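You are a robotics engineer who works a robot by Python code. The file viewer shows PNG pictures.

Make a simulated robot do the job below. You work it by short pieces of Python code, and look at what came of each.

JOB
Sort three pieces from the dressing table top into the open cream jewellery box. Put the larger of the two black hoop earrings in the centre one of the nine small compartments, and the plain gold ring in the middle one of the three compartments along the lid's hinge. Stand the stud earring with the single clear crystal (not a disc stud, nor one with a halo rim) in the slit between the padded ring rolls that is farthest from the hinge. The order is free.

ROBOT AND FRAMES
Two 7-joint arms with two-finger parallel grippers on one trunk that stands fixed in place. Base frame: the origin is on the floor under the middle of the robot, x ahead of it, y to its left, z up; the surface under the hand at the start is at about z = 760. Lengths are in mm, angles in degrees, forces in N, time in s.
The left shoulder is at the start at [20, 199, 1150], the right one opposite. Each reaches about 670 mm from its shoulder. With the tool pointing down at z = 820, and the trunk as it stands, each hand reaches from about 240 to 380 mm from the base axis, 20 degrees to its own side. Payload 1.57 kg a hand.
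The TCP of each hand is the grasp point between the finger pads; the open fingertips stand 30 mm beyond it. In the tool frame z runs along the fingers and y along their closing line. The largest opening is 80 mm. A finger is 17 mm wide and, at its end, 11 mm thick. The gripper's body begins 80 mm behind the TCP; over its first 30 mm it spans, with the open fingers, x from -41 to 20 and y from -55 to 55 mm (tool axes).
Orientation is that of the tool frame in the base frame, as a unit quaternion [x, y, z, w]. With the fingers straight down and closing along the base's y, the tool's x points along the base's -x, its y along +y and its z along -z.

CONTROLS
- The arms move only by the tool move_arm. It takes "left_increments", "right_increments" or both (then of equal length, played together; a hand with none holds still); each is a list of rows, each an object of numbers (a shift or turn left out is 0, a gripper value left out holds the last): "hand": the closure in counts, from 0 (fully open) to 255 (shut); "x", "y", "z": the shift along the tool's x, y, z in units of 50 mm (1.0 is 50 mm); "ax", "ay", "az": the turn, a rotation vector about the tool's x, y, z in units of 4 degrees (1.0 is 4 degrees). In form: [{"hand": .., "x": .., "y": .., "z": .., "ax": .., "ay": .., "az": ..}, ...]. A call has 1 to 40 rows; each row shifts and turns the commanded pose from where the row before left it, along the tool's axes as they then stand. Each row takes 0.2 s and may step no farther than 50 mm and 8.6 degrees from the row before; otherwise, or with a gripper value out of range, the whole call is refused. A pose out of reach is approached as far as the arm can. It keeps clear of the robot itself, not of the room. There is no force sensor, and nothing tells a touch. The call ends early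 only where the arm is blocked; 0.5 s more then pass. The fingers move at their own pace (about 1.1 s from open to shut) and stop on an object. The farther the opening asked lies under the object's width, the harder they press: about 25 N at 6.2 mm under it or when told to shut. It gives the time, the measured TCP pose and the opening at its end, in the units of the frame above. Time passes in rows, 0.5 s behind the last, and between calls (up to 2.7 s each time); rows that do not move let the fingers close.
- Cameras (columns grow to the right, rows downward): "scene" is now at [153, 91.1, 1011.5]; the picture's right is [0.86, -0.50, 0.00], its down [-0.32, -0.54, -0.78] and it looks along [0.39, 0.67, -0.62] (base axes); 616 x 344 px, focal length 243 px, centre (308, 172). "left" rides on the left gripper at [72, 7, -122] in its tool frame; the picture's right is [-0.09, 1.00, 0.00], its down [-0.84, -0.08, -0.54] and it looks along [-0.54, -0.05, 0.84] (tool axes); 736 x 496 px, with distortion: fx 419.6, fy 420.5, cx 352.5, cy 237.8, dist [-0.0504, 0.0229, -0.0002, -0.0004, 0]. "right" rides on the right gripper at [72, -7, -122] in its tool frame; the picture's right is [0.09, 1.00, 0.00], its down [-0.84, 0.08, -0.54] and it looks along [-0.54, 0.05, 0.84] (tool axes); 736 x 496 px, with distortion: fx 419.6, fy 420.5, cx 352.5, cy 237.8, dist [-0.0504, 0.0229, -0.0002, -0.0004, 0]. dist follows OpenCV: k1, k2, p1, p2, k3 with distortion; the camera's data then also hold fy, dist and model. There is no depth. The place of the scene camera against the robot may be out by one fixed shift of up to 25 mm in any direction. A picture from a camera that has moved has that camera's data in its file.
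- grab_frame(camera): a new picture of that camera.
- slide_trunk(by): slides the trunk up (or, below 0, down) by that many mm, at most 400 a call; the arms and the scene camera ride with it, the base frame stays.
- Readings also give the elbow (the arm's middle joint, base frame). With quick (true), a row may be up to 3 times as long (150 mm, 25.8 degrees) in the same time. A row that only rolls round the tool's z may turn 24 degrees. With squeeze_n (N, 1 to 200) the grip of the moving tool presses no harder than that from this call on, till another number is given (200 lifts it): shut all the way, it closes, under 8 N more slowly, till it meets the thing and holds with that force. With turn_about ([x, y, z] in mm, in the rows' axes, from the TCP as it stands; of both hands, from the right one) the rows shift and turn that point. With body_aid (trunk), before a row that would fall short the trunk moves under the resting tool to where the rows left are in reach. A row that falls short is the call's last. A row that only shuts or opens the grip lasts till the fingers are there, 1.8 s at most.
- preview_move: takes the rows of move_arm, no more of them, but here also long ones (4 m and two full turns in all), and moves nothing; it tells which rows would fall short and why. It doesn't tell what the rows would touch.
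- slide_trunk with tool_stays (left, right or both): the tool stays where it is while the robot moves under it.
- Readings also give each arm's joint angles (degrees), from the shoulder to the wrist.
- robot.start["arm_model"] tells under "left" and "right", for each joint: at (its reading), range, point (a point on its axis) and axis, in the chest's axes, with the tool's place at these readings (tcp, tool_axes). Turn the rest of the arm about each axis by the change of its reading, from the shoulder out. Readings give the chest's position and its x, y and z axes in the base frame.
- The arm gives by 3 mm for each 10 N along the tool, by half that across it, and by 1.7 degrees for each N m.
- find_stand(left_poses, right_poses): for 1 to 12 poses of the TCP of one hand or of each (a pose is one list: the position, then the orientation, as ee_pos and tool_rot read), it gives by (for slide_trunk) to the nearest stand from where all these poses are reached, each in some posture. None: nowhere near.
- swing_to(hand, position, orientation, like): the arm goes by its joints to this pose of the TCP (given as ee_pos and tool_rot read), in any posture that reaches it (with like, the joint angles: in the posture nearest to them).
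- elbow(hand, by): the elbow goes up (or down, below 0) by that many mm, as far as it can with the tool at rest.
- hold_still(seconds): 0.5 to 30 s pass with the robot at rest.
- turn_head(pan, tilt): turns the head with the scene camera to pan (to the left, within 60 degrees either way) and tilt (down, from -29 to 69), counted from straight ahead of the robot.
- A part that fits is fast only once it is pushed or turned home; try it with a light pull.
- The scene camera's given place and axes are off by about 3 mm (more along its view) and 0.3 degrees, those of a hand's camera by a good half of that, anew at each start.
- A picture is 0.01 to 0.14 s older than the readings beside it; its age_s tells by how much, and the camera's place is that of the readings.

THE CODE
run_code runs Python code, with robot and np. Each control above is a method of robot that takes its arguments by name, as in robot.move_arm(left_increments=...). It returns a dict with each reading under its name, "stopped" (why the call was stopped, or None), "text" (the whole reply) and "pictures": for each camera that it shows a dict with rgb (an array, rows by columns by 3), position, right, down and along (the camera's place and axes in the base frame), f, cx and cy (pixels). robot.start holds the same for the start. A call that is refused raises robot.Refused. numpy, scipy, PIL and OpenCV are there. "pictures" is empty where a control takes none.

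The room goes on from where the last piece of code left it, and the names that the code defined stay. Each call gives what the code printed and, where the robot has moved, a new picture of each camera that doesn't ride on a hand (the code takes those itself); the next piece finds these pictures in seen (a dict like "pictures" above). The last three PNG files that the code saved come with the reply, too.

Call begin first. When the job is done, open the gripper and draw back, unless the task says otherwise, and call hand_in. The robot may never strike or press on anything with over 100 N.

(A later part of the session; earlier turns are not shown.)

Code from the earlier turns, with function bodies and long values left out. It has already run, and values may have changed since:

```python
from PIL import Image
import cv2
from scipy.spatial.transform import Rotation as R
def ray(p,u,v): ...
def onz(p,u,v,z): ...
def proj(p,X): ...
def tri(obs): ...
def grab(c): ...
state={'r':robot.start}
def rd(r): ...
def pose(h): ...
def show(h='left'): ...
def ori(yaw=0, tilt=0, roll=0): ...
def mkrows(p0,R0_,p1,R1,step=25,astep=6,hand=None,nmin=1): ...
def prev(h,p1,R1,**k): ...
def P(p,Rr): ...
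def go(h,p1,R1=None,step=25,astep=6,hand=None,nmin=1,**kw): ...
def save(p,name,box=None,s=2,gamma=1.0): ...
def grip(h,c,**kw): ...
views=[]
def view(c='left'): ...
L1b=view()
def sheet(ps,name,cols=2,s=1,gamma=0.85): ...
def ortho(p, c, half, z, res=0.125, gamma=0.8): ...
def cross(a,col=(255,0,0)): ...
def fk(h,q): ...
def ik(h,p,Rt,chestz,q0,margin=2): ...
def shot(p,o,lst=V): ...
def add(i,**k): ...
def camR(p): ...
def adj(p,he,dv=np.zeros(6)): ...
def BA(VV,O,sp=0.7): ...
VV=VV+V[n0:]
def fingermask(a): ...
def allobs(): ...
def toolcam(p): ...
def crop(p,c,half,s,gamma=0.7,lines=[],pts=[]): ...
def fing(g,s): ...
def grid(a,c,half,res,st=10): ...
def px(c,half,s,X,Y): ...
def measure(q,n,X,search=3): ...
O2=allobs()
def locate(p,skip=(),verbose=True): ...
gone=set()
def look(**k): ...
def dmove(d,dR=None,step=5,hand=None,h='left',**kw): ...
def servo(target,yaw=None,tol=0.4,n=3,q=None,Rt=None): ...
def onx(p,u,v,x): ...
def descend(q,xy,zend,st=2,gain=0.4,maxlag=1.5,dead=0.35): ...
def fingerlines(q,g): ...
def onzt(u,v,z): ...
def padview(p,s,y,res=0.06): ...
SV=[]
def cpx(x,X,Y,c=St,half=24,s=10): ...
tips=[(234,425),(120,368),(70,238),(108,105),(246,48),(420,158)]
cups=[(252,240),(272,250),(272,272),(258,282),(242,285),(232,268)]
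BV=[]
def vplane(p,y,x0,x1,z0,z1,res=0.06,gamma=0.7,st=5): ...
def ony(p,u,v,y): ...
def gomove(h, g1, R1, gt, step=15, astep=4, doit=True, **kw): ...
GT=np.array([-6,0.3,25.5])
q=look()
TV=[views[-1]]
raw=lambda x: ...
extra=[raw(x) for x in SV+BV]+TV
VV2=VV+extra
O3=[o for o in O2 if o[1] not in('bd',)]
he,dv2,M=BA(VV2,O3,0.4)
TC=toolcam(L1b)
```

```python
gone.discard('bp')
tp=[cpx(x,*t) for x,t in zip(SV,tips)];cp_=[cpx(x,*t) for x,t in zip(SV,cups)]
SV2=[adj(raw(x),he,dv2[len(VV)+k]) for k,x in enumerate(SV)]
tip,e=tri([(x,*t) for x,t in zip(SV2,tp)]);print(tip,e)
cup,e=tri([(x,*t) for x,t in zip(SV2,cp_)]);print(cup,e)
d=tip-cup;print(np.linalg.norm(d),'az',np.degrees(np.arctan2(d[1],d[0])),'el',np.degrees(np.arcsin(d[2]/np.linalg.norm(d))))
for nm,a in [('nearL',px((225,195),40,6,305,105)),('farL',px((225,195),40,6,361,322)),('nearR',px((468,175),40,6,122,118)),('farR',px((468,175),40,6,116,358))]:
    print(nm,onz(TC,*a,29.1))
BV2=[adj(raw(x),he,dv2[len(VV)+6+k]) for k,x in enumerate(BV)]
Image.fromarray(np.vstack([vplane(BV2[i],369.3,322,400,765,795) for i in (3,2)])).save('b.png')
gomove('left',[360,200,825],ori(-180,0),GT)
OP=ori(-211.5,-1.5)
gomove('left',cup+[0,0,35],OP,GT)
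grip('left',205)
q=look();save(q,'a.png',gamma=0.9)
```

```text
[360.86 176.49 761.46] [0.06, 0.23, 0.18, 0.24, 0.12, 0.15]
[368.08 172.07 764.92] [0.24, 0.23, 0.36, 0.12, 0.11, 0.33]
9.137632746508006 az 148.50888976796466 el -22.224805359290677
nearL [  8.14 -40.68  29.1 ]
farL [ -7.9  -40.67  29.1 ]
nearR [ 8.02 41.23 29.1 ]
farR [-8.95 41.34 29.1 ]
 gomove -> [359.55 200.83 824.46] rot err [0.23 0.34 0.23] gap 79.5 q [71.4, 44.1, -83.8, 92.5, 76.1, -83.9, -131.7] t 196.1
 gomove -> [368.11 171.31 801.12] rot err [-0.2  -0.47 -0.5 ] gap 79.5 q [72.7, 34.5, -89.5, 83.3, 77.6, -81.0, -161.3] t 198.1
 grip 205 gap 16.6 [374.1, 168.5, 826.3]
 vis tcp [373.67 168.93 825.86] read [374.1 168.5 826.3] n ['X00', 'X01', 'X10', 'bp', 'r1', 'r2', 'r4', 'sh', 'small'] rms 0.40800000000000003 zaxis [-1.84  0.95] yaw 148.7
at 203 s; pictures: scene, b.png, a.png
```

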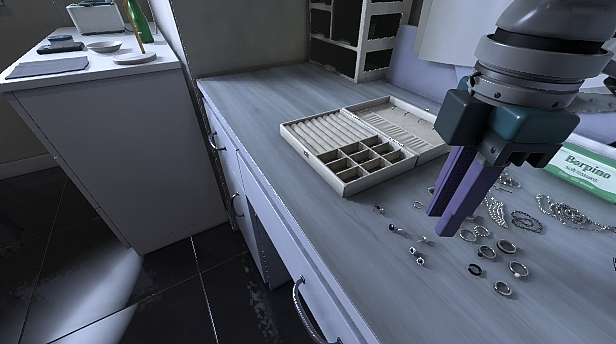

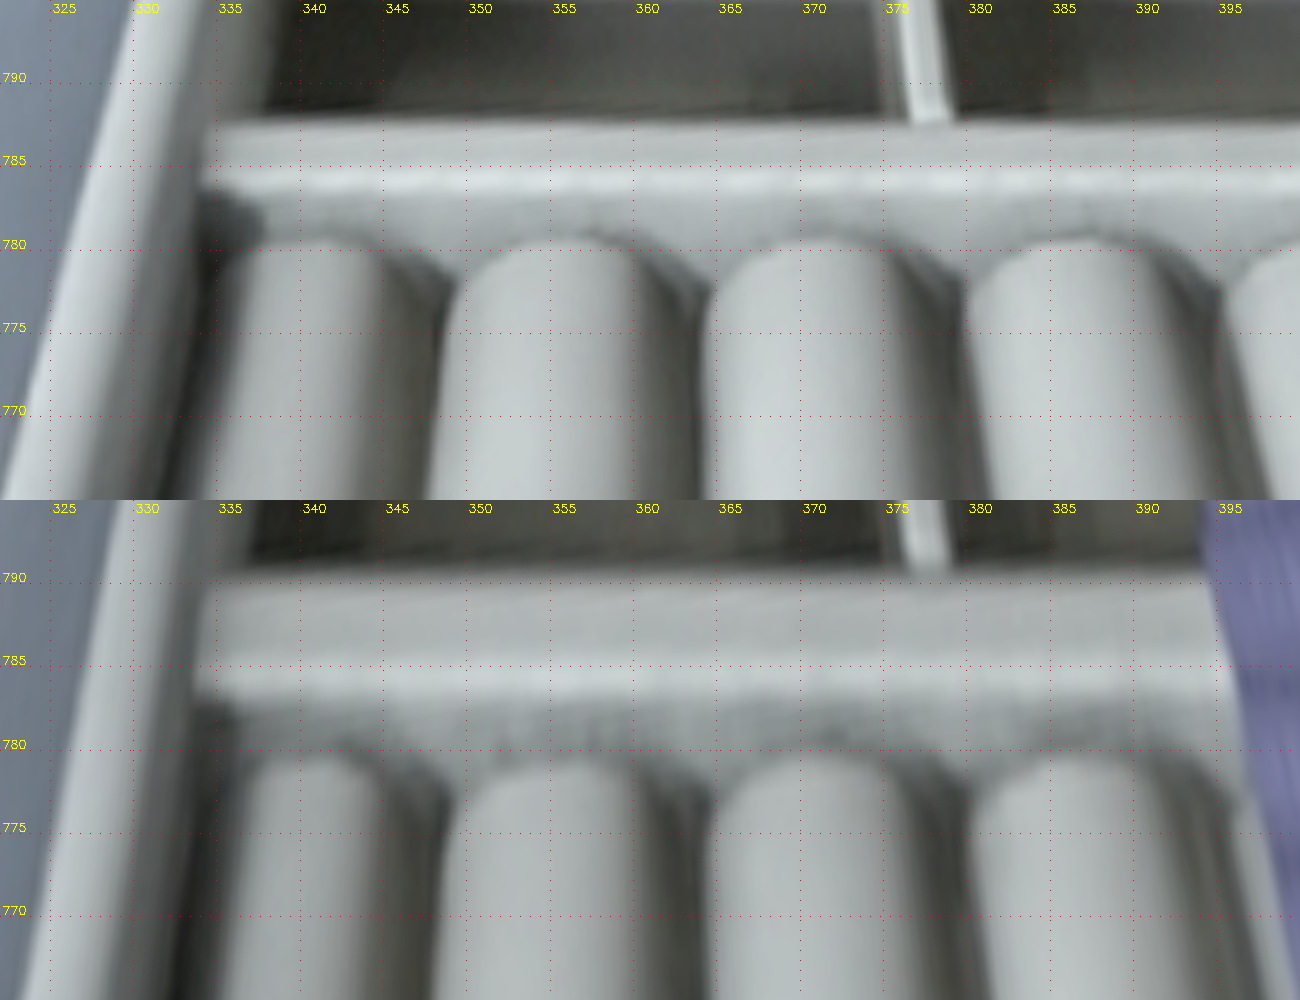

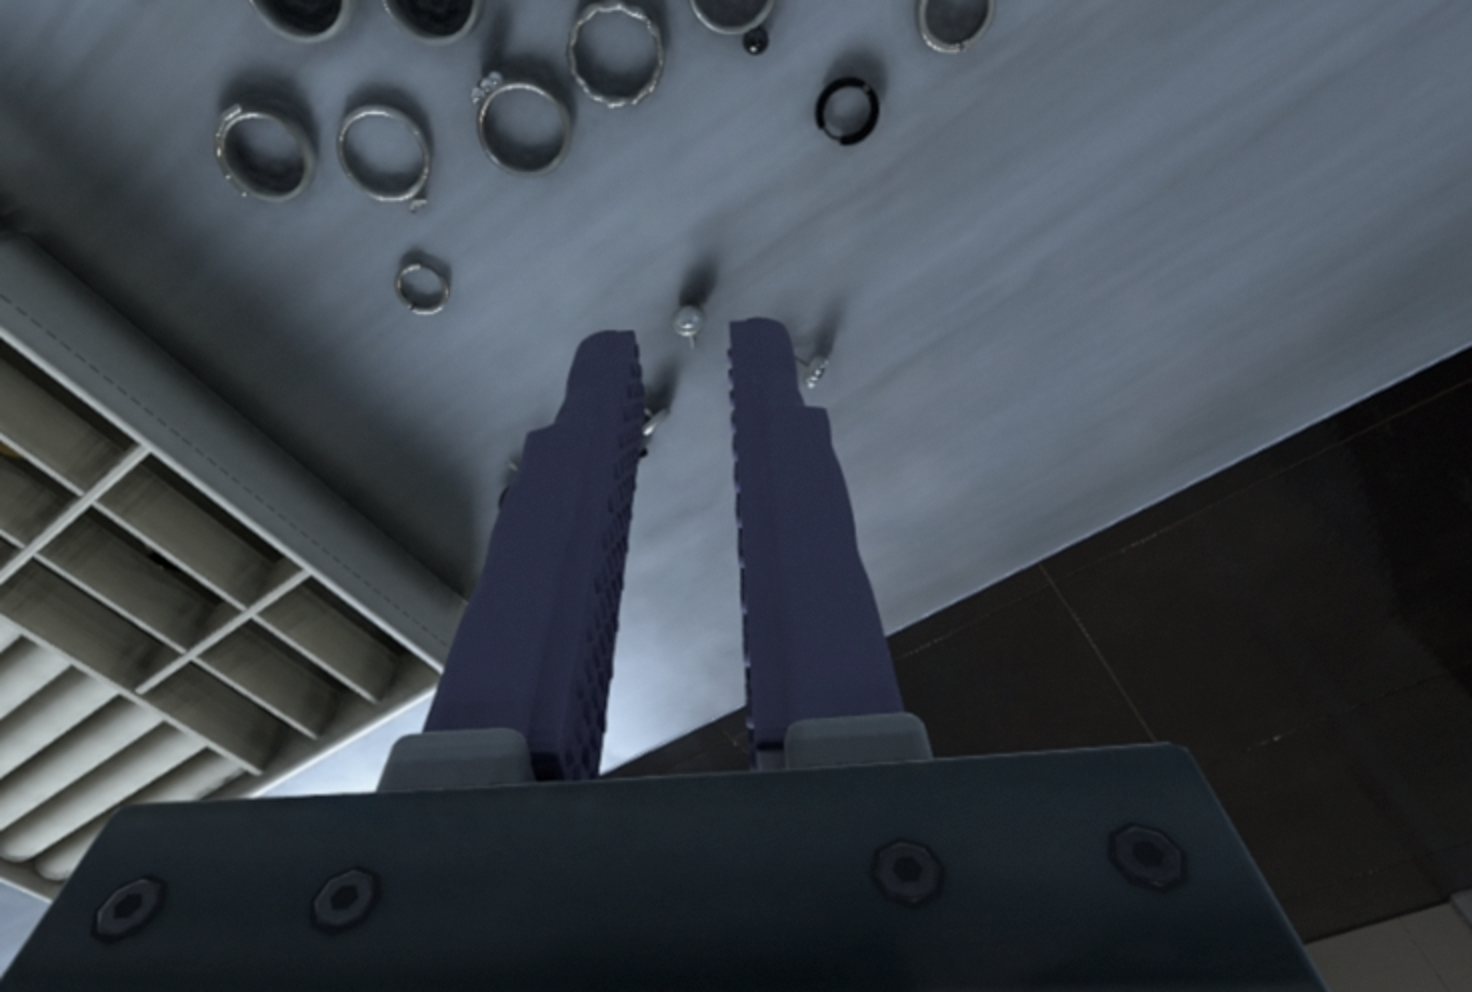

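```python
GP=np.array([-5.4,0.3,26.1]);OP=ori(-211.5,-2)
T=cup-OP.apply(GP);print(T)
q=servo(T+[0,0,14],Rt=OP,q=q,n=2)
q=descend(q,T[:2],T[2]+3,st=3.7,gain=0.7)
rd(robot.hold_still(seconds=0.5));q=look()
def intool(q,X): return q['Rt'].inv().apply(np.array(X)-q['tcp'])
print('cup in tool',intool(q,cup),'tip',intool(q,tip))
a=crop(q,(345,190),(45,40),12,0.8,pts=[proj(q,cup),proj(q,tip)],lines=[proj(TC,[GP+[0,-3.85,0],GP+[0,3.85,0]]),proj(TC,[GP+[-3,0,0],GP+[3,0,0]])]);Image.fromarray(a).save('a.png')
```

```text
[373.61 169.03 790.81]
 vis tcp [374.1  169.53 804.43] read [374.6 168.1 805.7] n ['X00', 'X01', 'bp', 'r1', 'r2', 'r4', 'sh', 'small'] rms 0.46799999999999997 zaxis [-1.82  0.88] yaw 148.8
 vis tcp [372.72 168.94 804.71] read [374.4 166.6 803.6] n ['X00', 'X01', 'bp', 'r1', 'r2', 'r4', 'sh', 'small'] rms 0.492 zaxis [-1.74  0.86] yaw 148.7
  [373.47 168.66 801.49] read [374.4 167.2 800.8] lag 0.48 gap 16.6
  [373.3  168.75 798.42] read [374.4 168.  798.8] lag 1.11 gap 16.6
  [373.49 168.7  794.66] read [372.9 167.7 794.5] lag 0.85 gap 16.6
 vis tcp [373.43 168.7  794.61] read [372.8 167.7 794.4] n ['X00', 'bp', 'r1', 'r2', 'r4', 'sh', 'small'] rms 0.484 zaxis [-1.74  0.91] yaw 148.8
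cup in tool [-5.31 -0.17 29.89] tip [-13.64  -0.23  33.63]
at 206 s; pictures: scene, a.png
```

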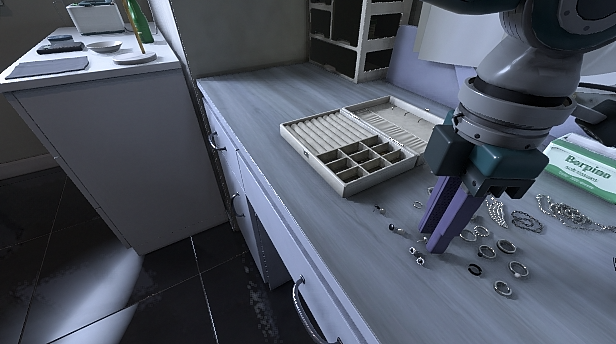

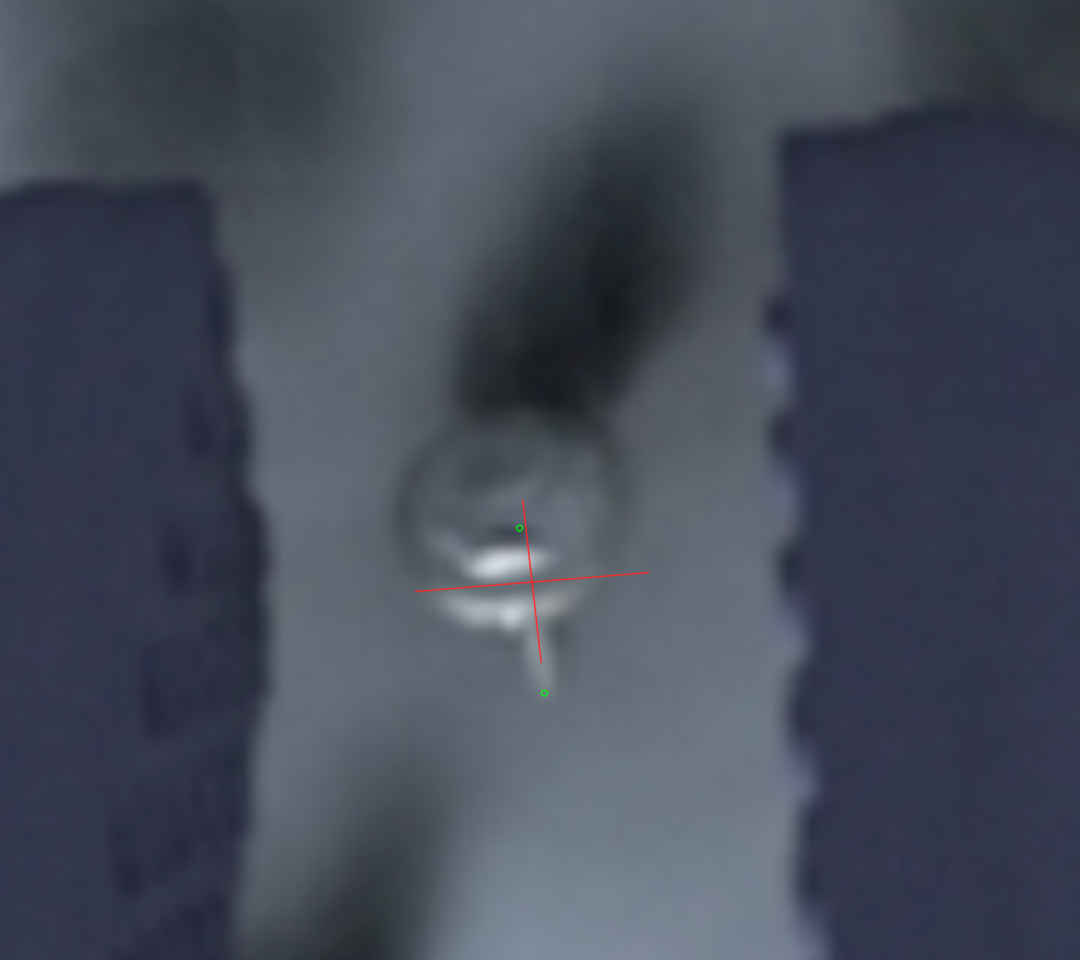

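```python
def trim(q,X,Gt,tol=(0.4,0.3,0.35),n=5,gain=0.7):
    for k in range(n):
        e=intool(q,X)-Gt;print('   e',e)
        if np.all(np.abs(e)<tol): break
        dmove(q['Rt'].apply(e*np.where(np.abs(e)>np.array(tol)*0.6,gain,0)));rd(robot.hold_still(seconds=0.5));q=look(verbose=False)
    return q
dmove(q['Rt'].apply([0,-0.5,2.8]));q=look()
q=trim(q,cup,GP+[0,0.15,0])
grip('left',219);rd(robot.hold_still(seconds=1));q=look();print(q['gap'],intool(q,cup))
def sv(q): return crop(q,(345,197),(28,28),12,0.8,lines=[proj(TC,[GP+[0,-3.85,0],GP+[0,3.85,0]]),proj(TC,[GP+[-3,0,0],GP+[3,0,0]])])
Image.fromarray(sv(q)).save('a.png')
```

```text
vis tcp [372.49 169.01 791.77] read [372.8 167.1 791.1] n ['X00', 'bp', 'r1', 'r2', 'r4', 'sh', 'small'] rms 0.528 zaxis [-1.81  0.89] yaw 148.9
   e [ 0.99 -0.87  0.92]
   e [-0.17 -0.57  0.75]
   e [-0.11  0.51  0.1 ]
   e [-0.15  0.51  0.14]
   e [-1.24 -0.61  0.03]
 grip 219 gap 13.9 [374.9, 168.5, 791.1]
 vis tcp [374.03 169.74 790.64] read [374.9 168.5 791.1] n ['X00', 'bp', 'r1', 'r2', 'r4', 'sh', 'small'] rms 0.52 zaxis [-1.72  0.95] yaw 148.8
{'left': 13.3, 'right': 80.0} [-5.42  1.06 25.92]
at 214 s; pictures: scene, a.png
```

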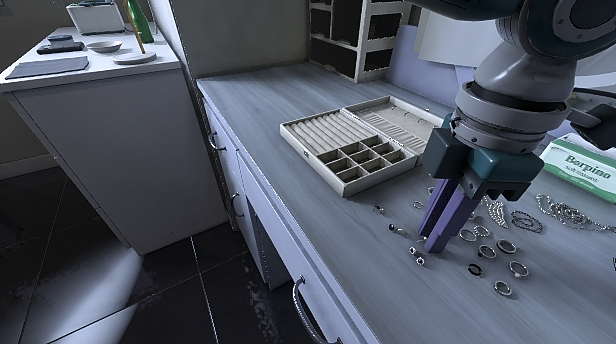

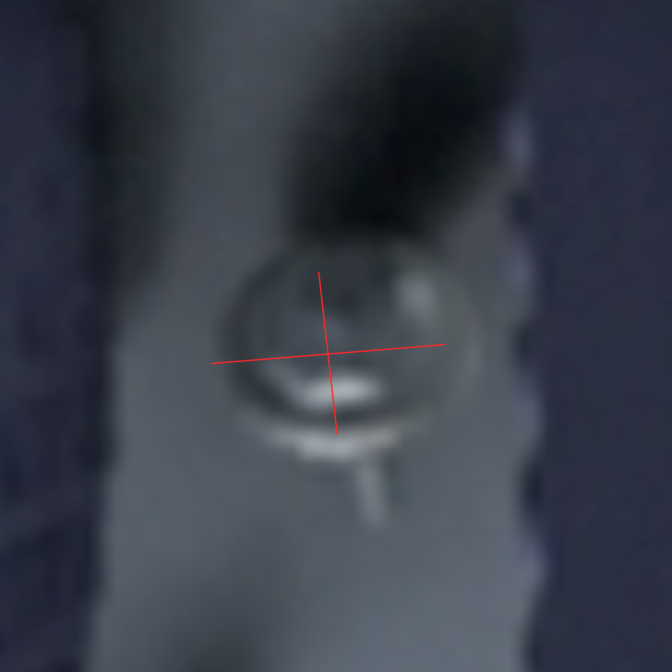

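```python
for k in range(6):
    e=intool(q,cup)-(GP+[0,0.1,0]);print('e',e)
    if abs(e[1])<0.4 and -0.5<e[0]<0.7 and e[2]<0.35: break
    dmove(q['Rt'].apply(np.clip(e*[0.3,0.4,0.3],-0.3,0.3)));rd(robot.hold_still(seconds=0.5));q=look(verbose=False)
Image.fromarray(sv(q)).save('a.png')
```

```text
e [-0.02  0.66 -0.18]
e [-0.03  0.66 -0.2 ]
e [-0.16 -0.48  0.1 ]
e [-0.09 -0.34  0.87]
e [-0.09 -0.4  -0.04]
at 219 s; pictures: scene, a.png
```

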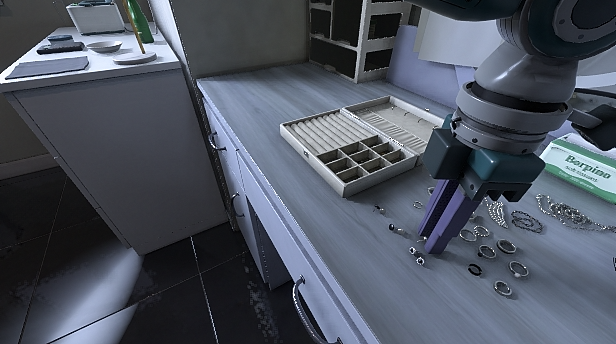

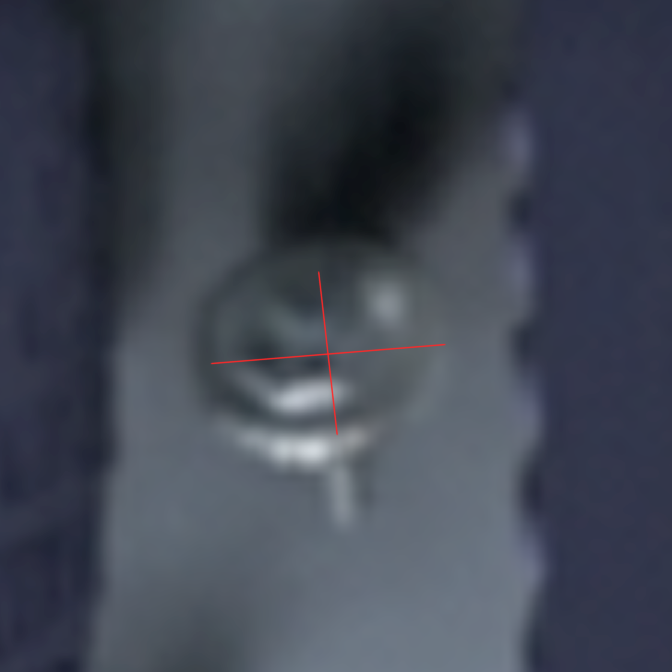

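```python
grip('left',255,squeeze_n=5)
A=[]
for k in range(4):
    q=look(verbose=False);A.append(cv2.resize(sv(q),None,fx=.7,fy=.7));print(state['r']['time_s'],q['gap'],q['tcp'])
    rd(robot.hold_still(seconds=0.8))
Image.fromarray(np.vstack([np.hstack(A[:2]),np.hstack(A[2:])])).save('a.png')
```

```text
grip 255 gap 7.6 [374.4, 167.9, 790.6]
220.5 {'left': 7.6, 'right': 80.0} [373.72 169.01 790.81]
221.3 {'left': 7.7, 'right': 80.0} [373.71 169.07 790.75]
222.1 {'left': 7.7, 'right': 80.0} [373.72 169.08 790.76]
222.9 {'left': 7.7, 'right': 80.0} [373.74 169.03 790.84]
at 224 s; pictures: scene, a.png
```

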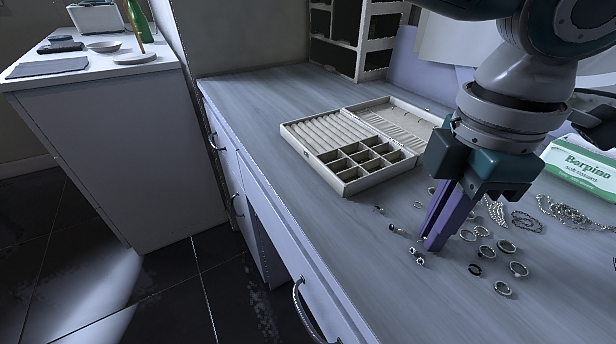

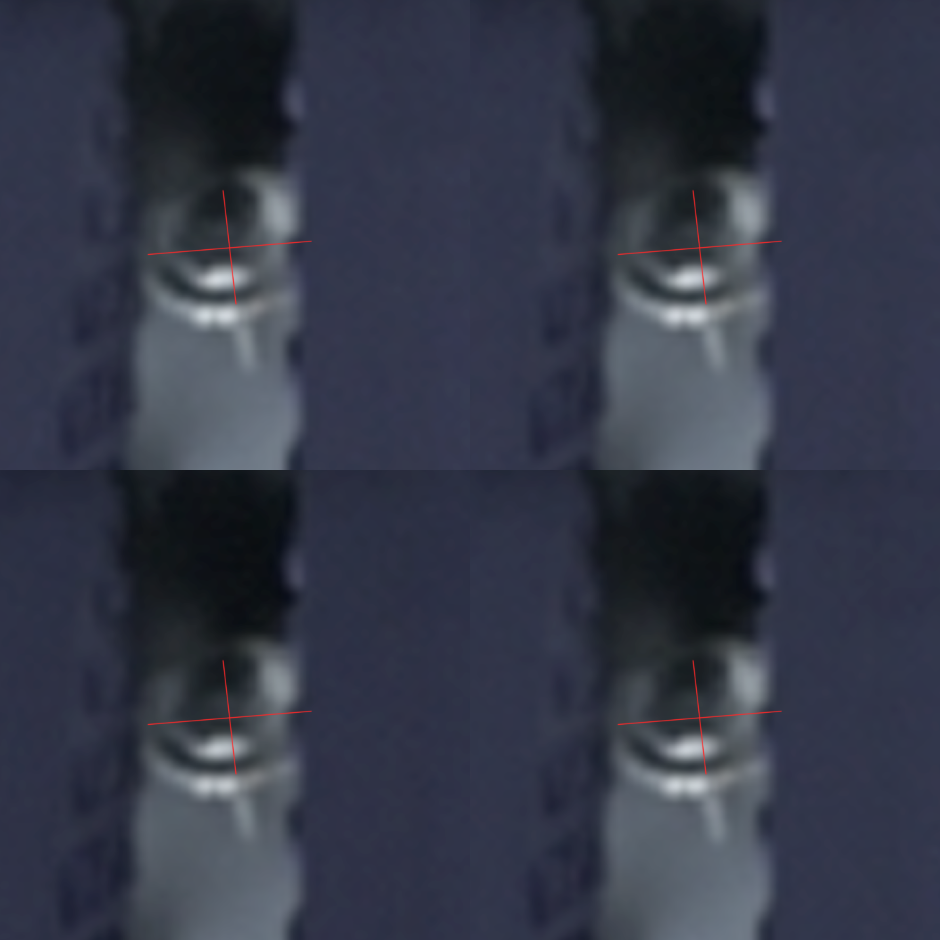

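```python
cupT=intool(q,cup);tipT=intool(q,tip);print(cupT,tipT)
qgrip=q
dmove([0,0,5],step=1.5)
A=[]
for k in range(3):
    q=look(verbose=False);A.append(cv2.resize(sv(q),None,fx=.7,fy=.7));print(state['r']['time_s'],q['gap'],q['tcp'])
    rd(robot.hold_still(seconds=1.5))
Image.fromarray(np.hstack(A)).save('a.png')
```

```text
[-5.52  0.26 26.13] [-13.85   0.19  29.87]
224.8 {'left': 7.7, 'right': 80.0} [373.69 168.91 795.6 ]
226.3 {'left': 7.7, 'right': 80.0} [373.68 168.9  795.76]
227.8 {'left': 7.7, 'right': 80.0} [373.72 168.92 795.85]
at 229 s; pictures: scene, a.png
```

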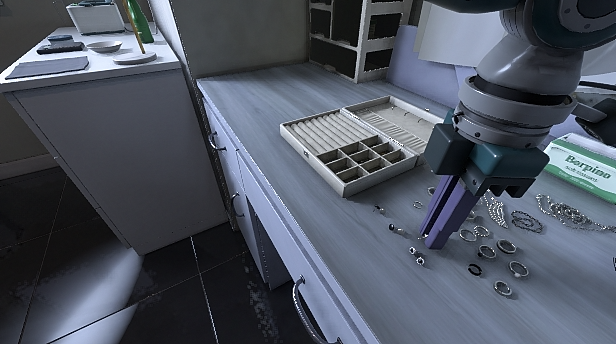

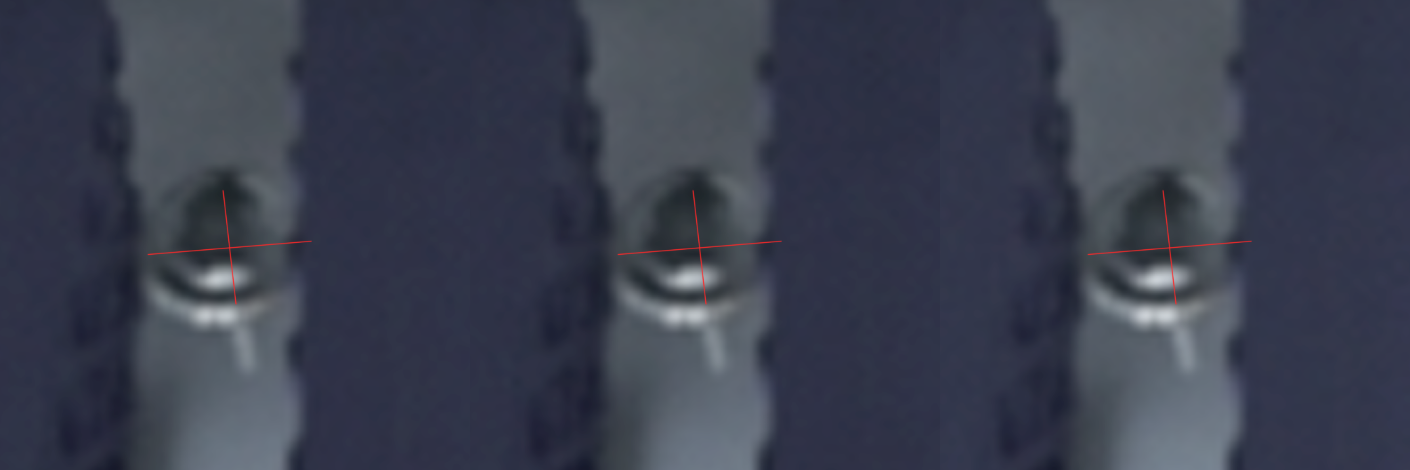

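```python
dmove([0,0,40],step=6)
gomove('left',[352,230,830],ori(-175,0),cupT,step=8,astep=3)
q=look();A=[cv2.resize(sv(q),None,fx=.7,fy=.7)];print(q['gap'])
if q['gap']['left']>7:
    gomove('left',[349,402,820],ori(180,63),cupT,step=6,astep=2)
    rd(robot.hold_still(seconds=1));q=look();A.append(cv2.resize(sv(q),None,fx=.7,fy=.7));print(q['gap'])
Image.fromarray(np.hstack(A)).save('a.png');save(q,'b.png',gamma=0.9)
```

```text
gomove -> [351.77 230.71 829.11] rot err [-0.1  -0.35  0.07] gap 7.7 q [72.0, 50.4, -83.2, 94.9, 78.4, -84.1, -130.6] t 234.0
 vis tcp [357.15 232.17 856.97] read [357.4 231.5 855.2] n ['X00', 'X01', 'bp', 'small'] rms 0.10400000000000001 zaxis [-0.38 -0.18] yaw -175.1
{'left': 7.7, 'right': 80.0}
 gomove -> [349.15 401.96 820.44] rot err [0.26 0.6  0.02] gap 7.7 q [42.2, 89.9, -103.0, 106.5, -66.7, -37.7, -28.3] t 240.8
 vis tcp [327.75 402.02 838.33] read [328.1 401.9 836.9] n ['X00', 'X01', 'X10', 'X11', 'r1', 'sh'] rms 0.18000000000000002 zaxis [51.23  0.45] yaw -179.6
{'left': 7.7, 'right': 80.0}
at 242 s; pictures: scene, a.png, b.png
```

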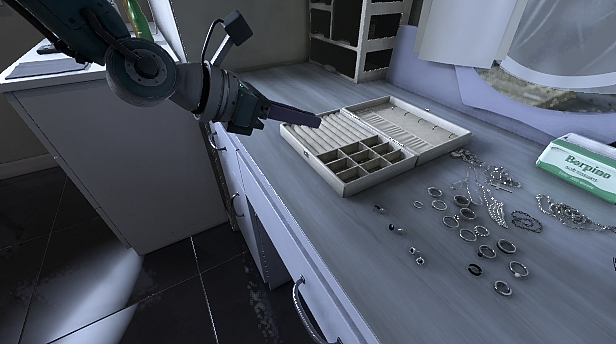

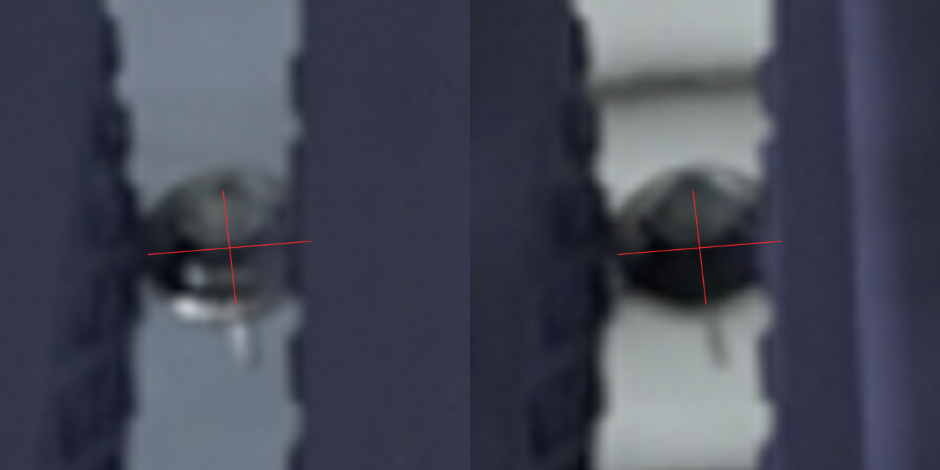

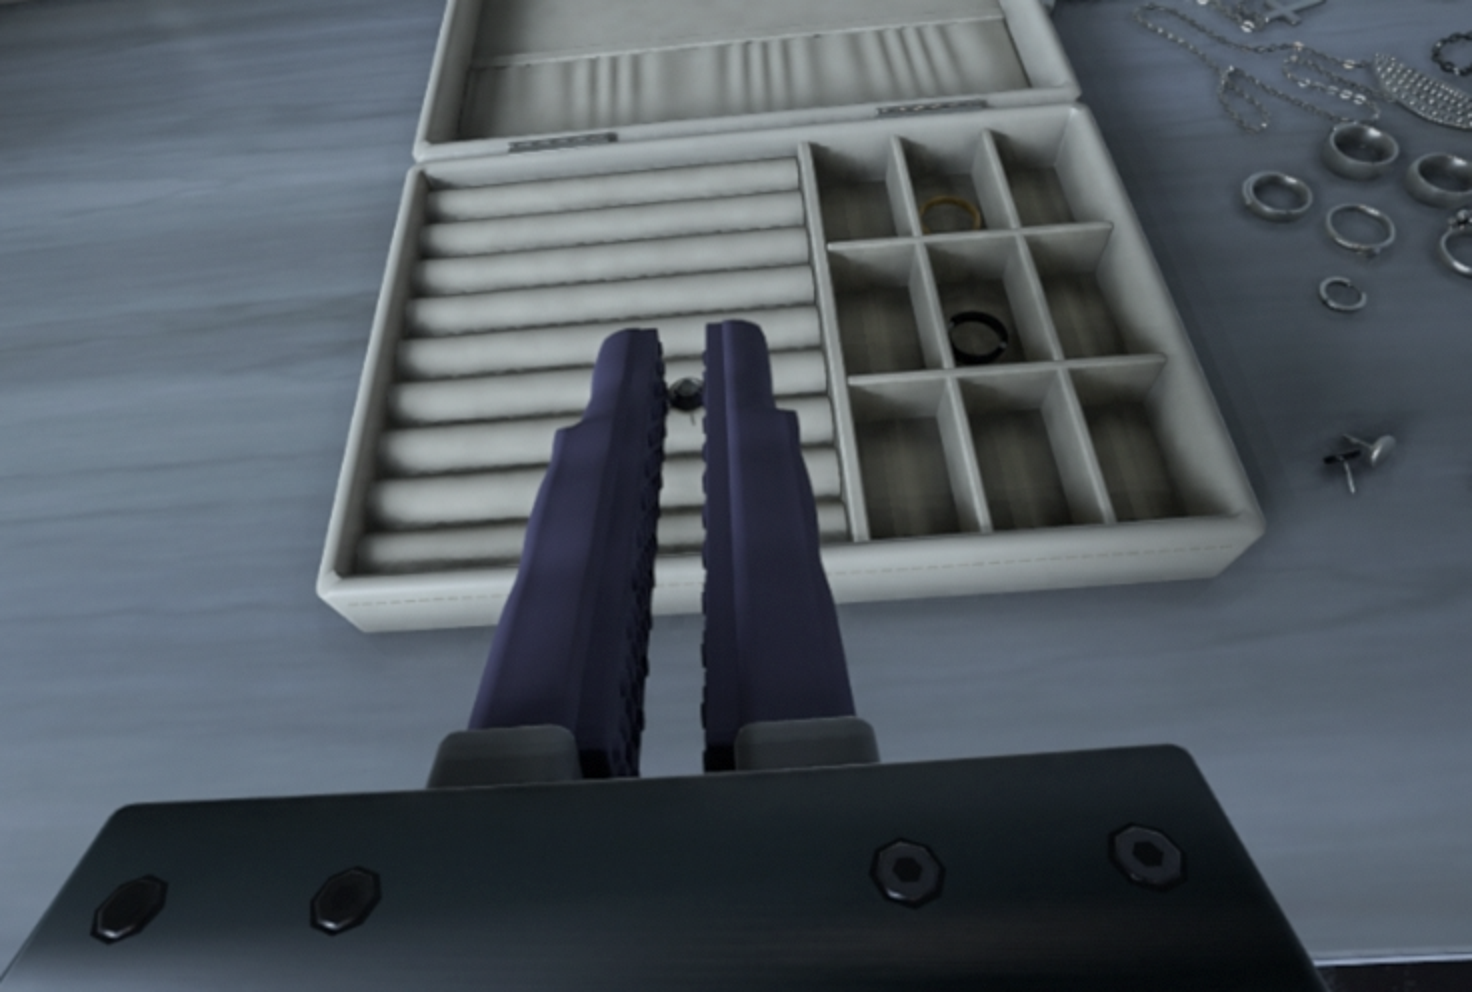

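```python
SX=348.3;SY=402
def W(q,t): return q['tcp']+q['Rt'].apply(t)
def rep(q): print('   tip',W(q,tipT),'cup',W(q,cupT),'corner',W(q,[-8.4,0,29.1]),'read',q['ee']['left'][0],'gap',q['gap']['left'])
def ov(q,s=9,h=(40,40)):
    return crop(q,(345,205),h,s,0.8,lines=[proj(q,[[SX,SY-14,776],[SX,SY-7,776]]),proj(q,[[SX,SY+7,776],[SX,SY+14,776]])],pts=[proj(TC,tipT),proj(TC,cupT)])
rep(q)
OI=ori(180,63)
dmove(np.array([SX,SY,792])-W(q,tipT),OI*q['Rt'].inv(),step=5);rd(robot.hold_still(seconds=0.5));q=look();rep(q)
dmove(np.array([SX,SY,785.5])-W(q,tipT),step=3);rd(robot.hold_still(seconds=0.5));q=look();rep(q)
Image.fromarray(ov(q)).save('a.png');save(q,'b.png',gamma=0.9)
```

```text
tip [348.25 402.08 812.57] cup [348.64 401.97 821.7 ] corner [350.   402.26 817.79] read [328.1 401.9 836.9] gap 7.7
 vis tcp [326.88 402.86 817.38] read [327.  401.7 815.8] n ['X00', 'X01', 'X10', 'X11', 'r1', 'sh'] rms 0.20800000000000002 zaxis [51.16 -0.29] yaw 179.8
   tip [347.31 402.49 791.56] cup [347.72 402.46 800.69] corner [349.08 402.7  796.78] read [327.  401.7 815.8] gap 7.7
 vis tcp [327.92 402.39 810.94] read [329.  401.  810.3] n ['X00', 'X01', 'X10', 'X11', 'r1', 'sh'] rms 0.18000000000000002 zaxis [51.15 -0.26] yaw 179.8
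   tip [348.34 402.03 785.11] cup [348.75 402.   794.24] corner [350.11 402.24 790.33] read [329.  401.  810.3] gap 7.7
at 245 s; pictures: scene, a.png, b.png
```

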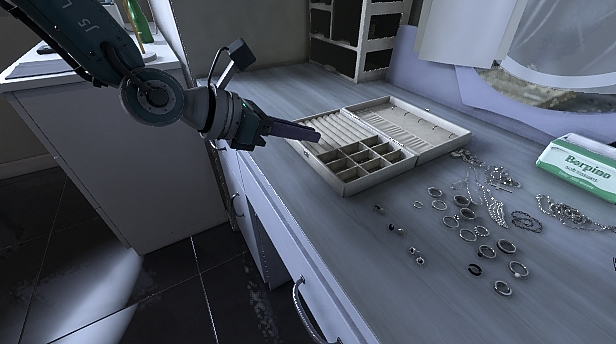

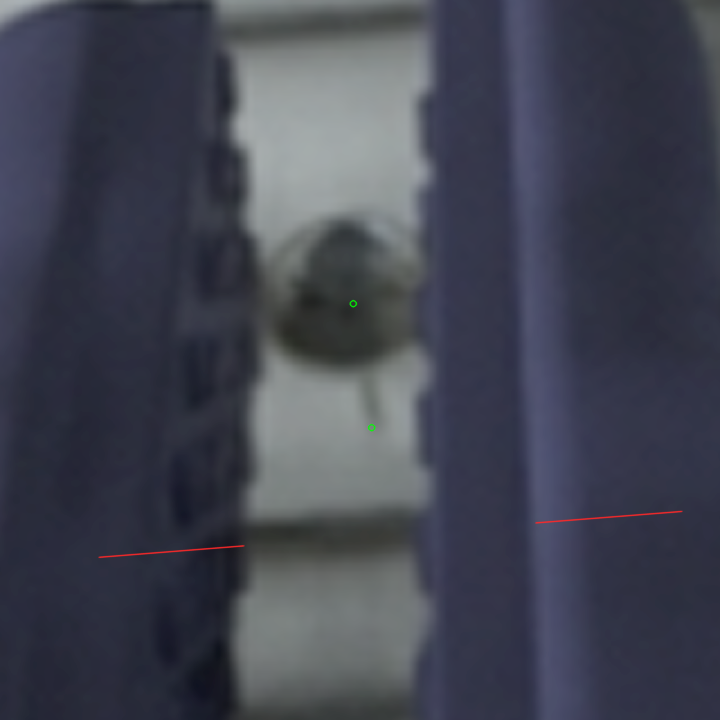

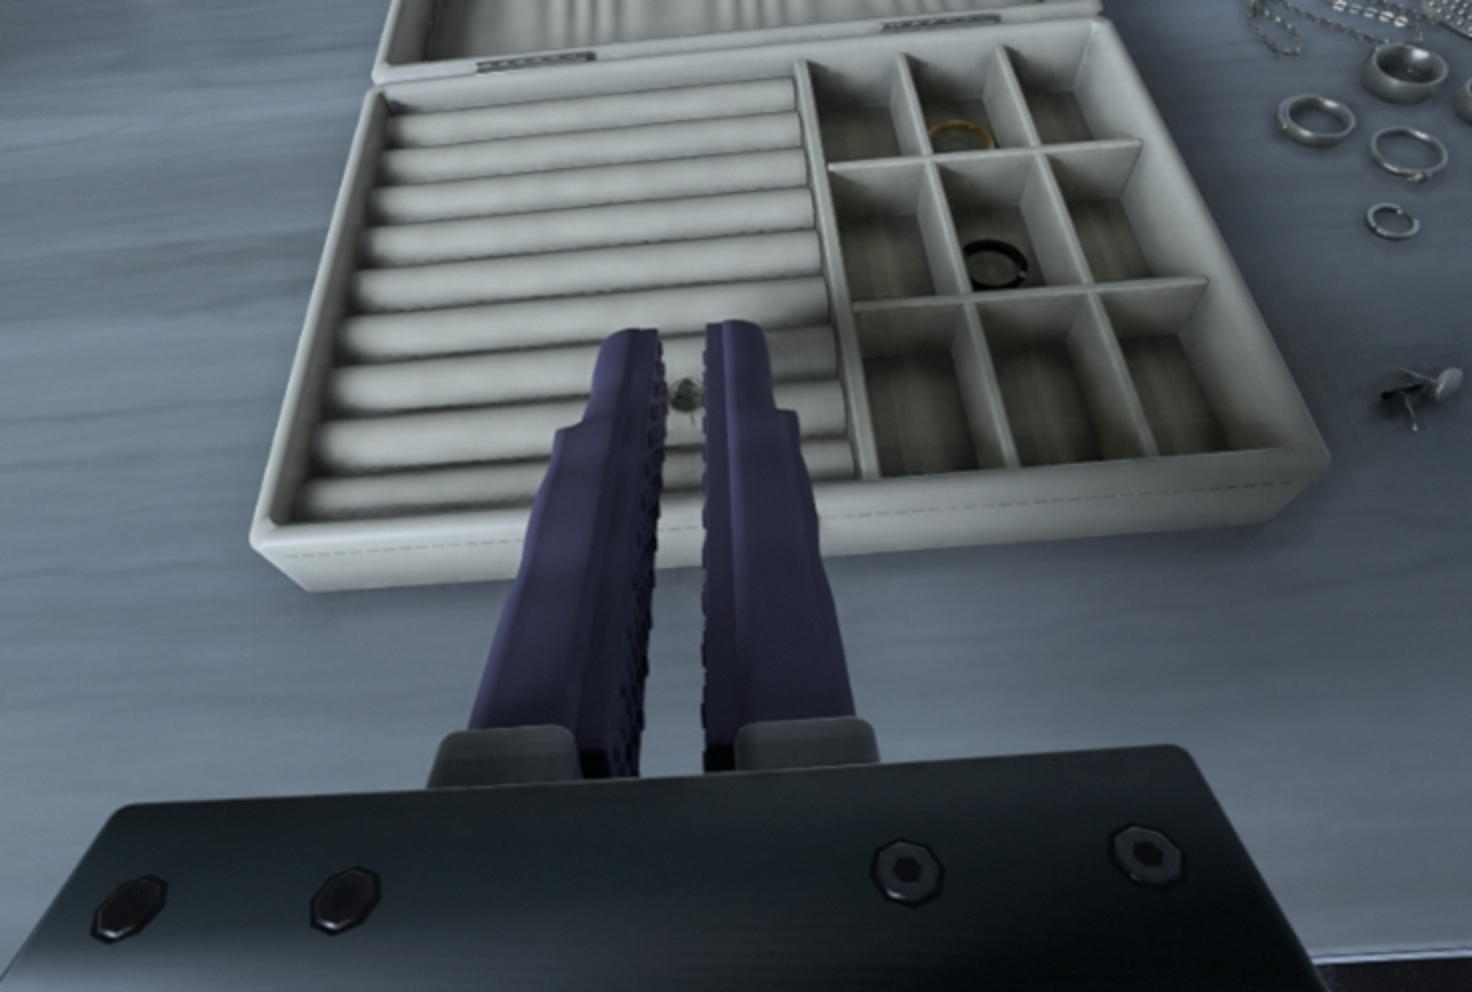

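```python
def insert(q,zend,st=1.5,gain=0.5):
    zc=W(q,tipT)[2];A=[]
    while zc>zend+0.05:
        s=min(st,zc-zend);ex=SX-W(q,tipT)[0];ex=ex*gain if abs(ex)>0.25 else 0
        dmove([ex,0,-s]);zc-=s;rd(robot.hold_still(seconds=0.5))
        q=look(verbose=False);rep(q);lag=W(q,tipT)[2]-zc;print('      lag %.2f'%lag)
        A.append(ov(q,8,(22,28)))
        if lag>1.8: break
    while len(A)%4: A.append(A[0]*0)
    Image.fromarray(np.vstack([np.hstack(A[i:i+4]) for i in range(0,len(A),4)])).save('a.png')
    return q
q=insert(q,777.8,st=1.85)
```

```text
tip [348.83 400.49 783.96] cup [349.24 400.45 793.09] corner [350.6  400.69 789.17] read [329.  400.  809.2] gap 7.7
      lag 0.70
   tip [347.32 401.39 782.32] cup [347.74 401.35 791.45] corner [349.09 401.6  787.53] read [327.8 400.8 806.5] gap 7.7
      lag 0.91
   tip [348.02 401.   779.62] cup [348.42 400.96 788.75] corner [349.78 401.2  784.83] read [328.4 401.3 805.1] gap 7.7
      lag 0.06
   tip [348.43 401.99 779.02] cup [348.86 401.95 788.15] corner [350.21 402.19 784.23] read [328.6 401.7 803.4] gap 7.7
      lag 1.22
at 249 s; pictures: scene, a.png
```

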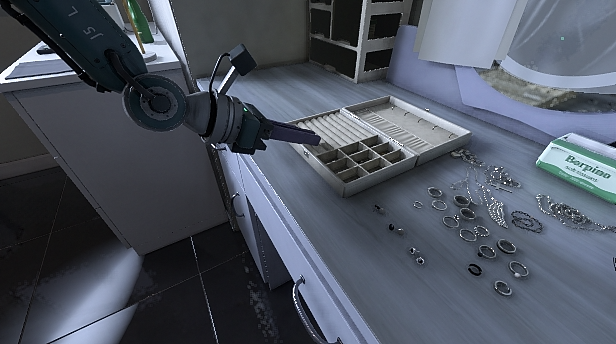

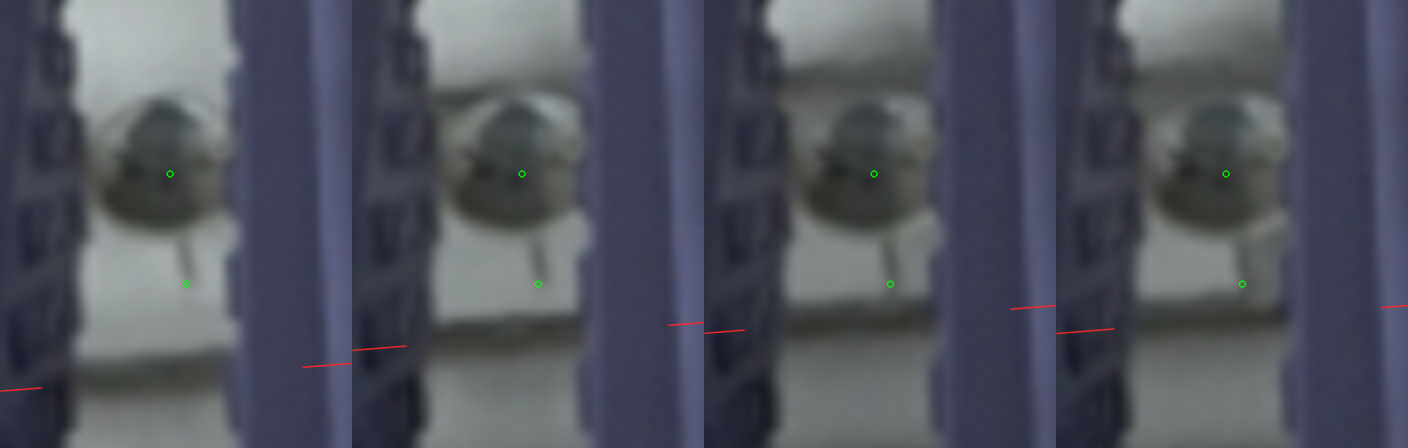

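```python
q=insert(q,775.4,st=1.2,gain=0.4)
```

```text
tip [348.55 401.84 777.53] cup [348.95 401.81 786.66] corner [350.31 402.05 782.75] read [328.2 401.7 803.5] gap 7.7
      lag -0.29
   tip [348.52 401.79 776.59] cup [348.94 401.76 785.72] corner [350.29 402.   781.8 ] read [328.1 400.3 802. ] gap 7.7
      lag -0.03
   tip [348.52 401.84 774.3 ] cup [348.93 401.82 783.42] corner [350.29 402.05 779.51] read [328.  402.  800.4] gap 7.7
      lag -1.13
at 252 s; pictures: scene, a.png
```

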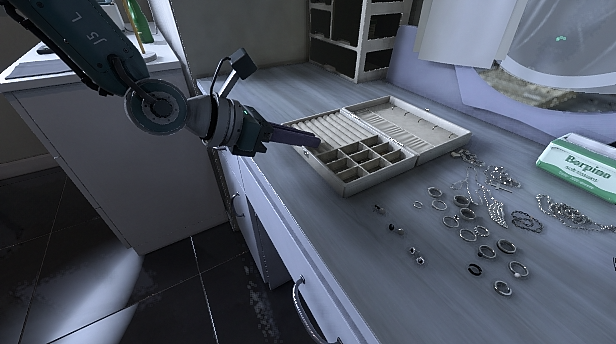

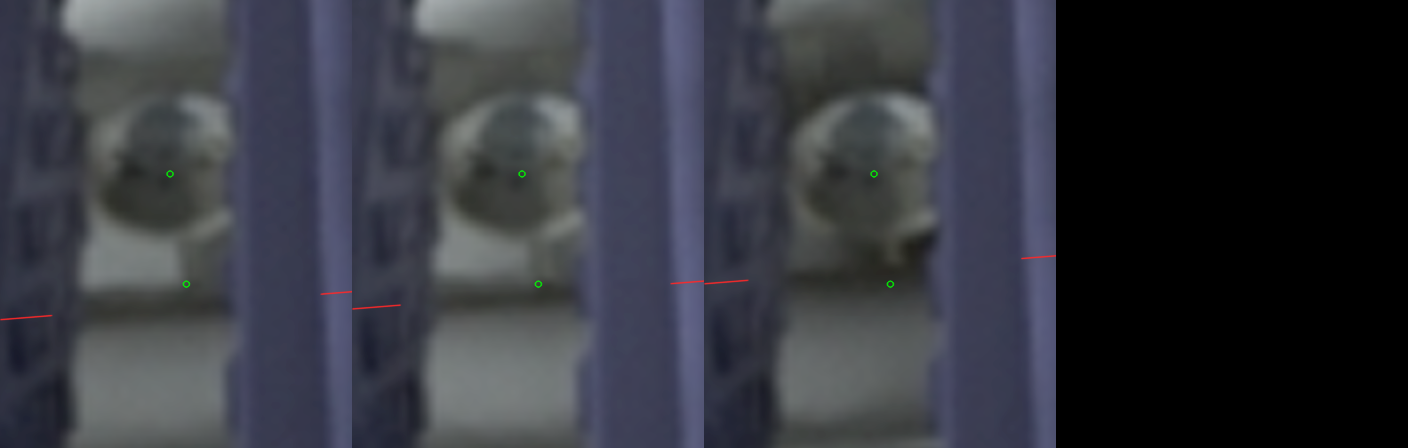

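```python
A=[];z0=W(q,tipT)[2]
for k in range(1,5):
    dmove([-0.08,0,-0.7]);rd(robot.hold_still(seconds=0.5));q=look(verbose=False);rep(q)
    lag=W(q,tipT)[2]-(z0-0.7*k);print('      lag %.2f'%lag,'tilt',np.degrees(np.arccos(-q['Rt'].apply([0,0,1])[2])));A.append(ov(q,8,(22,28)))
    if lag>1.5 or W(q,cupT)[2]<781.2: break
Image.fromarray(np.hstack(A)).save('a.png')
```

```text
tip [348.65 401.88 774.33] cup [349.06 401.84 783.46] corner [350.41 402.08 779.54] read [328.  402.1 800.5] gap 7.7
      lag 0.73 tilt 63.23620152698393
   tip [348.38 402.02 773.71] cup [348.8  401.97 782.84] corner [350.16 402.22 778.92] read [327.3 401.7 798.5] gap 7.7
      lag 0.81 tilt 63.155582971042286
   tip [348.16 401.99 772.53] cup [348.58 401.96 781.66] corner [349.93 402.2  777.74] read [328.3 402.3 798.9] gap 7.7
      lag 0.34 tilt 63.1517187677364
   tip [348.68 401.88 771.73] cup [349.07 401.85 780.86] corner [350.44 402.09 776.95] read [328.2 402.  797.8] gap 7.7
      lag 0.24 tilt 63.34863032514221
at 256 s; pictures: scene, a.png
```

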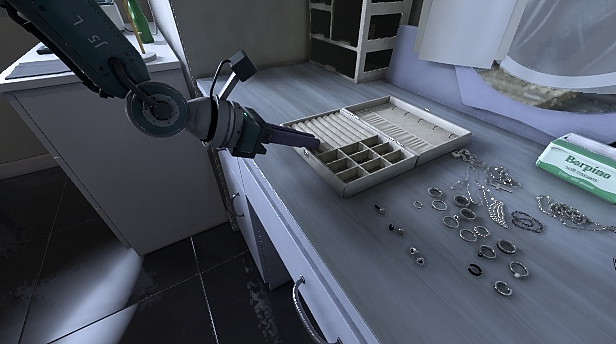

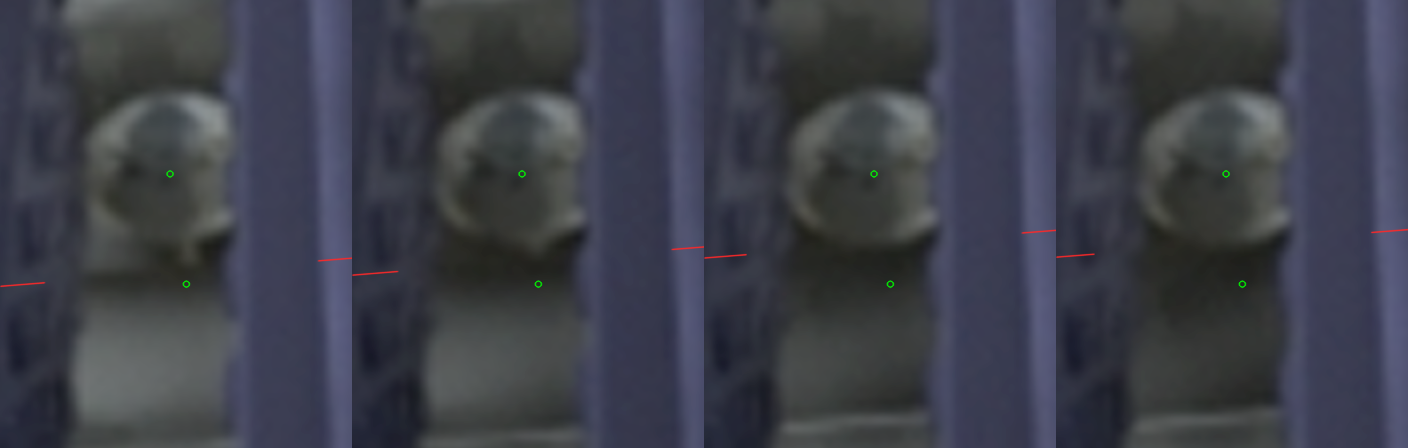

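```python
A=[ov(q,8,(30,30))]
grip('left',212);rd(robot.hold_still(seconds=1));q=look();rep(q);A.append(ov(q,8,(30,30)))
rd(robot.hold_still(seconds=2));q=look();rep(q);A.append(ov(q,8,(30,30)))
Image.fromarray(np.hstack(A)).save('a.png')
```

```text
grip 212 gap 13.1 [328.4, 402.3, 797.9]
 vis tcp [327.78 403.13 798.41] read [328.4 402.3 797.9] n ['X00', 'X01', 'X10', 'X11'] rms 0.16000000000000003 zaxis [51.04 -0.2 ] yaw 179.8
   tip [348.09 402.85 772.49] cup [348.55 402.79 781.62] corner [349.88 403.04 777.7 ] read [328.4 402.3 797.9] gap 13.1
 vis tcp [327.75 403.14 798.44] read [328.4 402.3 797.9] n ['X00', 'X01', 'X10', 'X11'] rms 0.148 zaxis [51.03 -0.2 ] yaw 179.8
   tip [348.05 402.87 772.51] cup [348.51 402.8  781.64] corner [349.84 403.05 777.72] read [328.4 402.3 797.9] gap 13.1
at 260 s; pictures: scene, a.png
```

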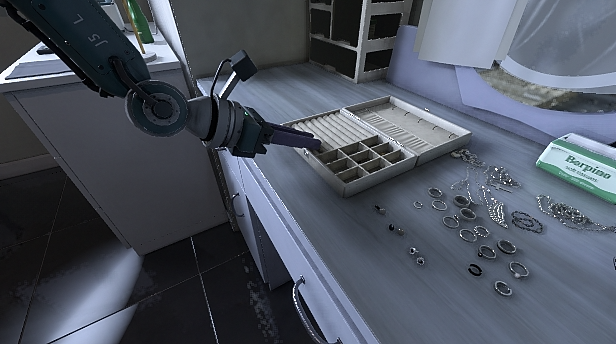

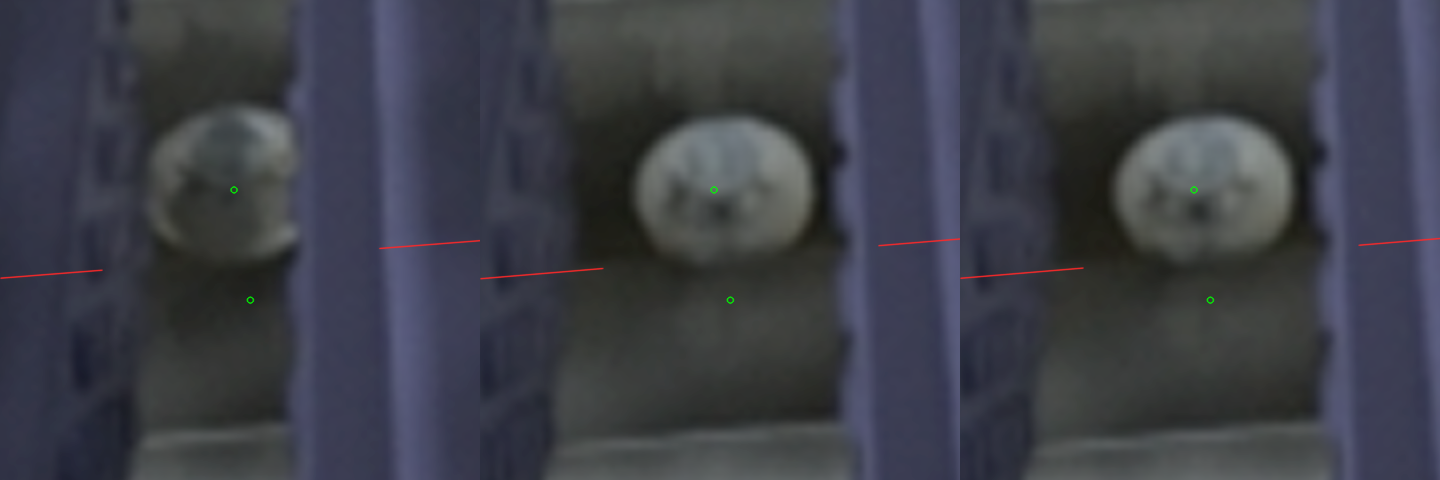

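```python
grip('left',190)
dmove([0,0,6],step=1.5);dmove([0,0,20],step=5)
grip('left',0);rd(robot.hold_still(seconds=1))
q=look();FV=[q]
Sx=np.array([348.5,402,781])
Image.fromarray(crop(q,proj(q,Sx)[0],(50,40),10,0.9)).save('a.png');save(q,'b.png',gamma=0.9)
```

```text
grip 190 gap 20.0 [328.7, 401.7, 797.9]
 grip 0 gap 80.0 [327.8, 400.6, 822.9]
 vis tcp [329.16 399.36 823.67] read [327.8 400.6 822.9] n ['X00', 'X10', 'X11', 'r1', 'sh'] rms 0.656 zaxis [50.96 -0.02] yaw 180.0
at 265 s; pictures: scene, a.png, b.png
```

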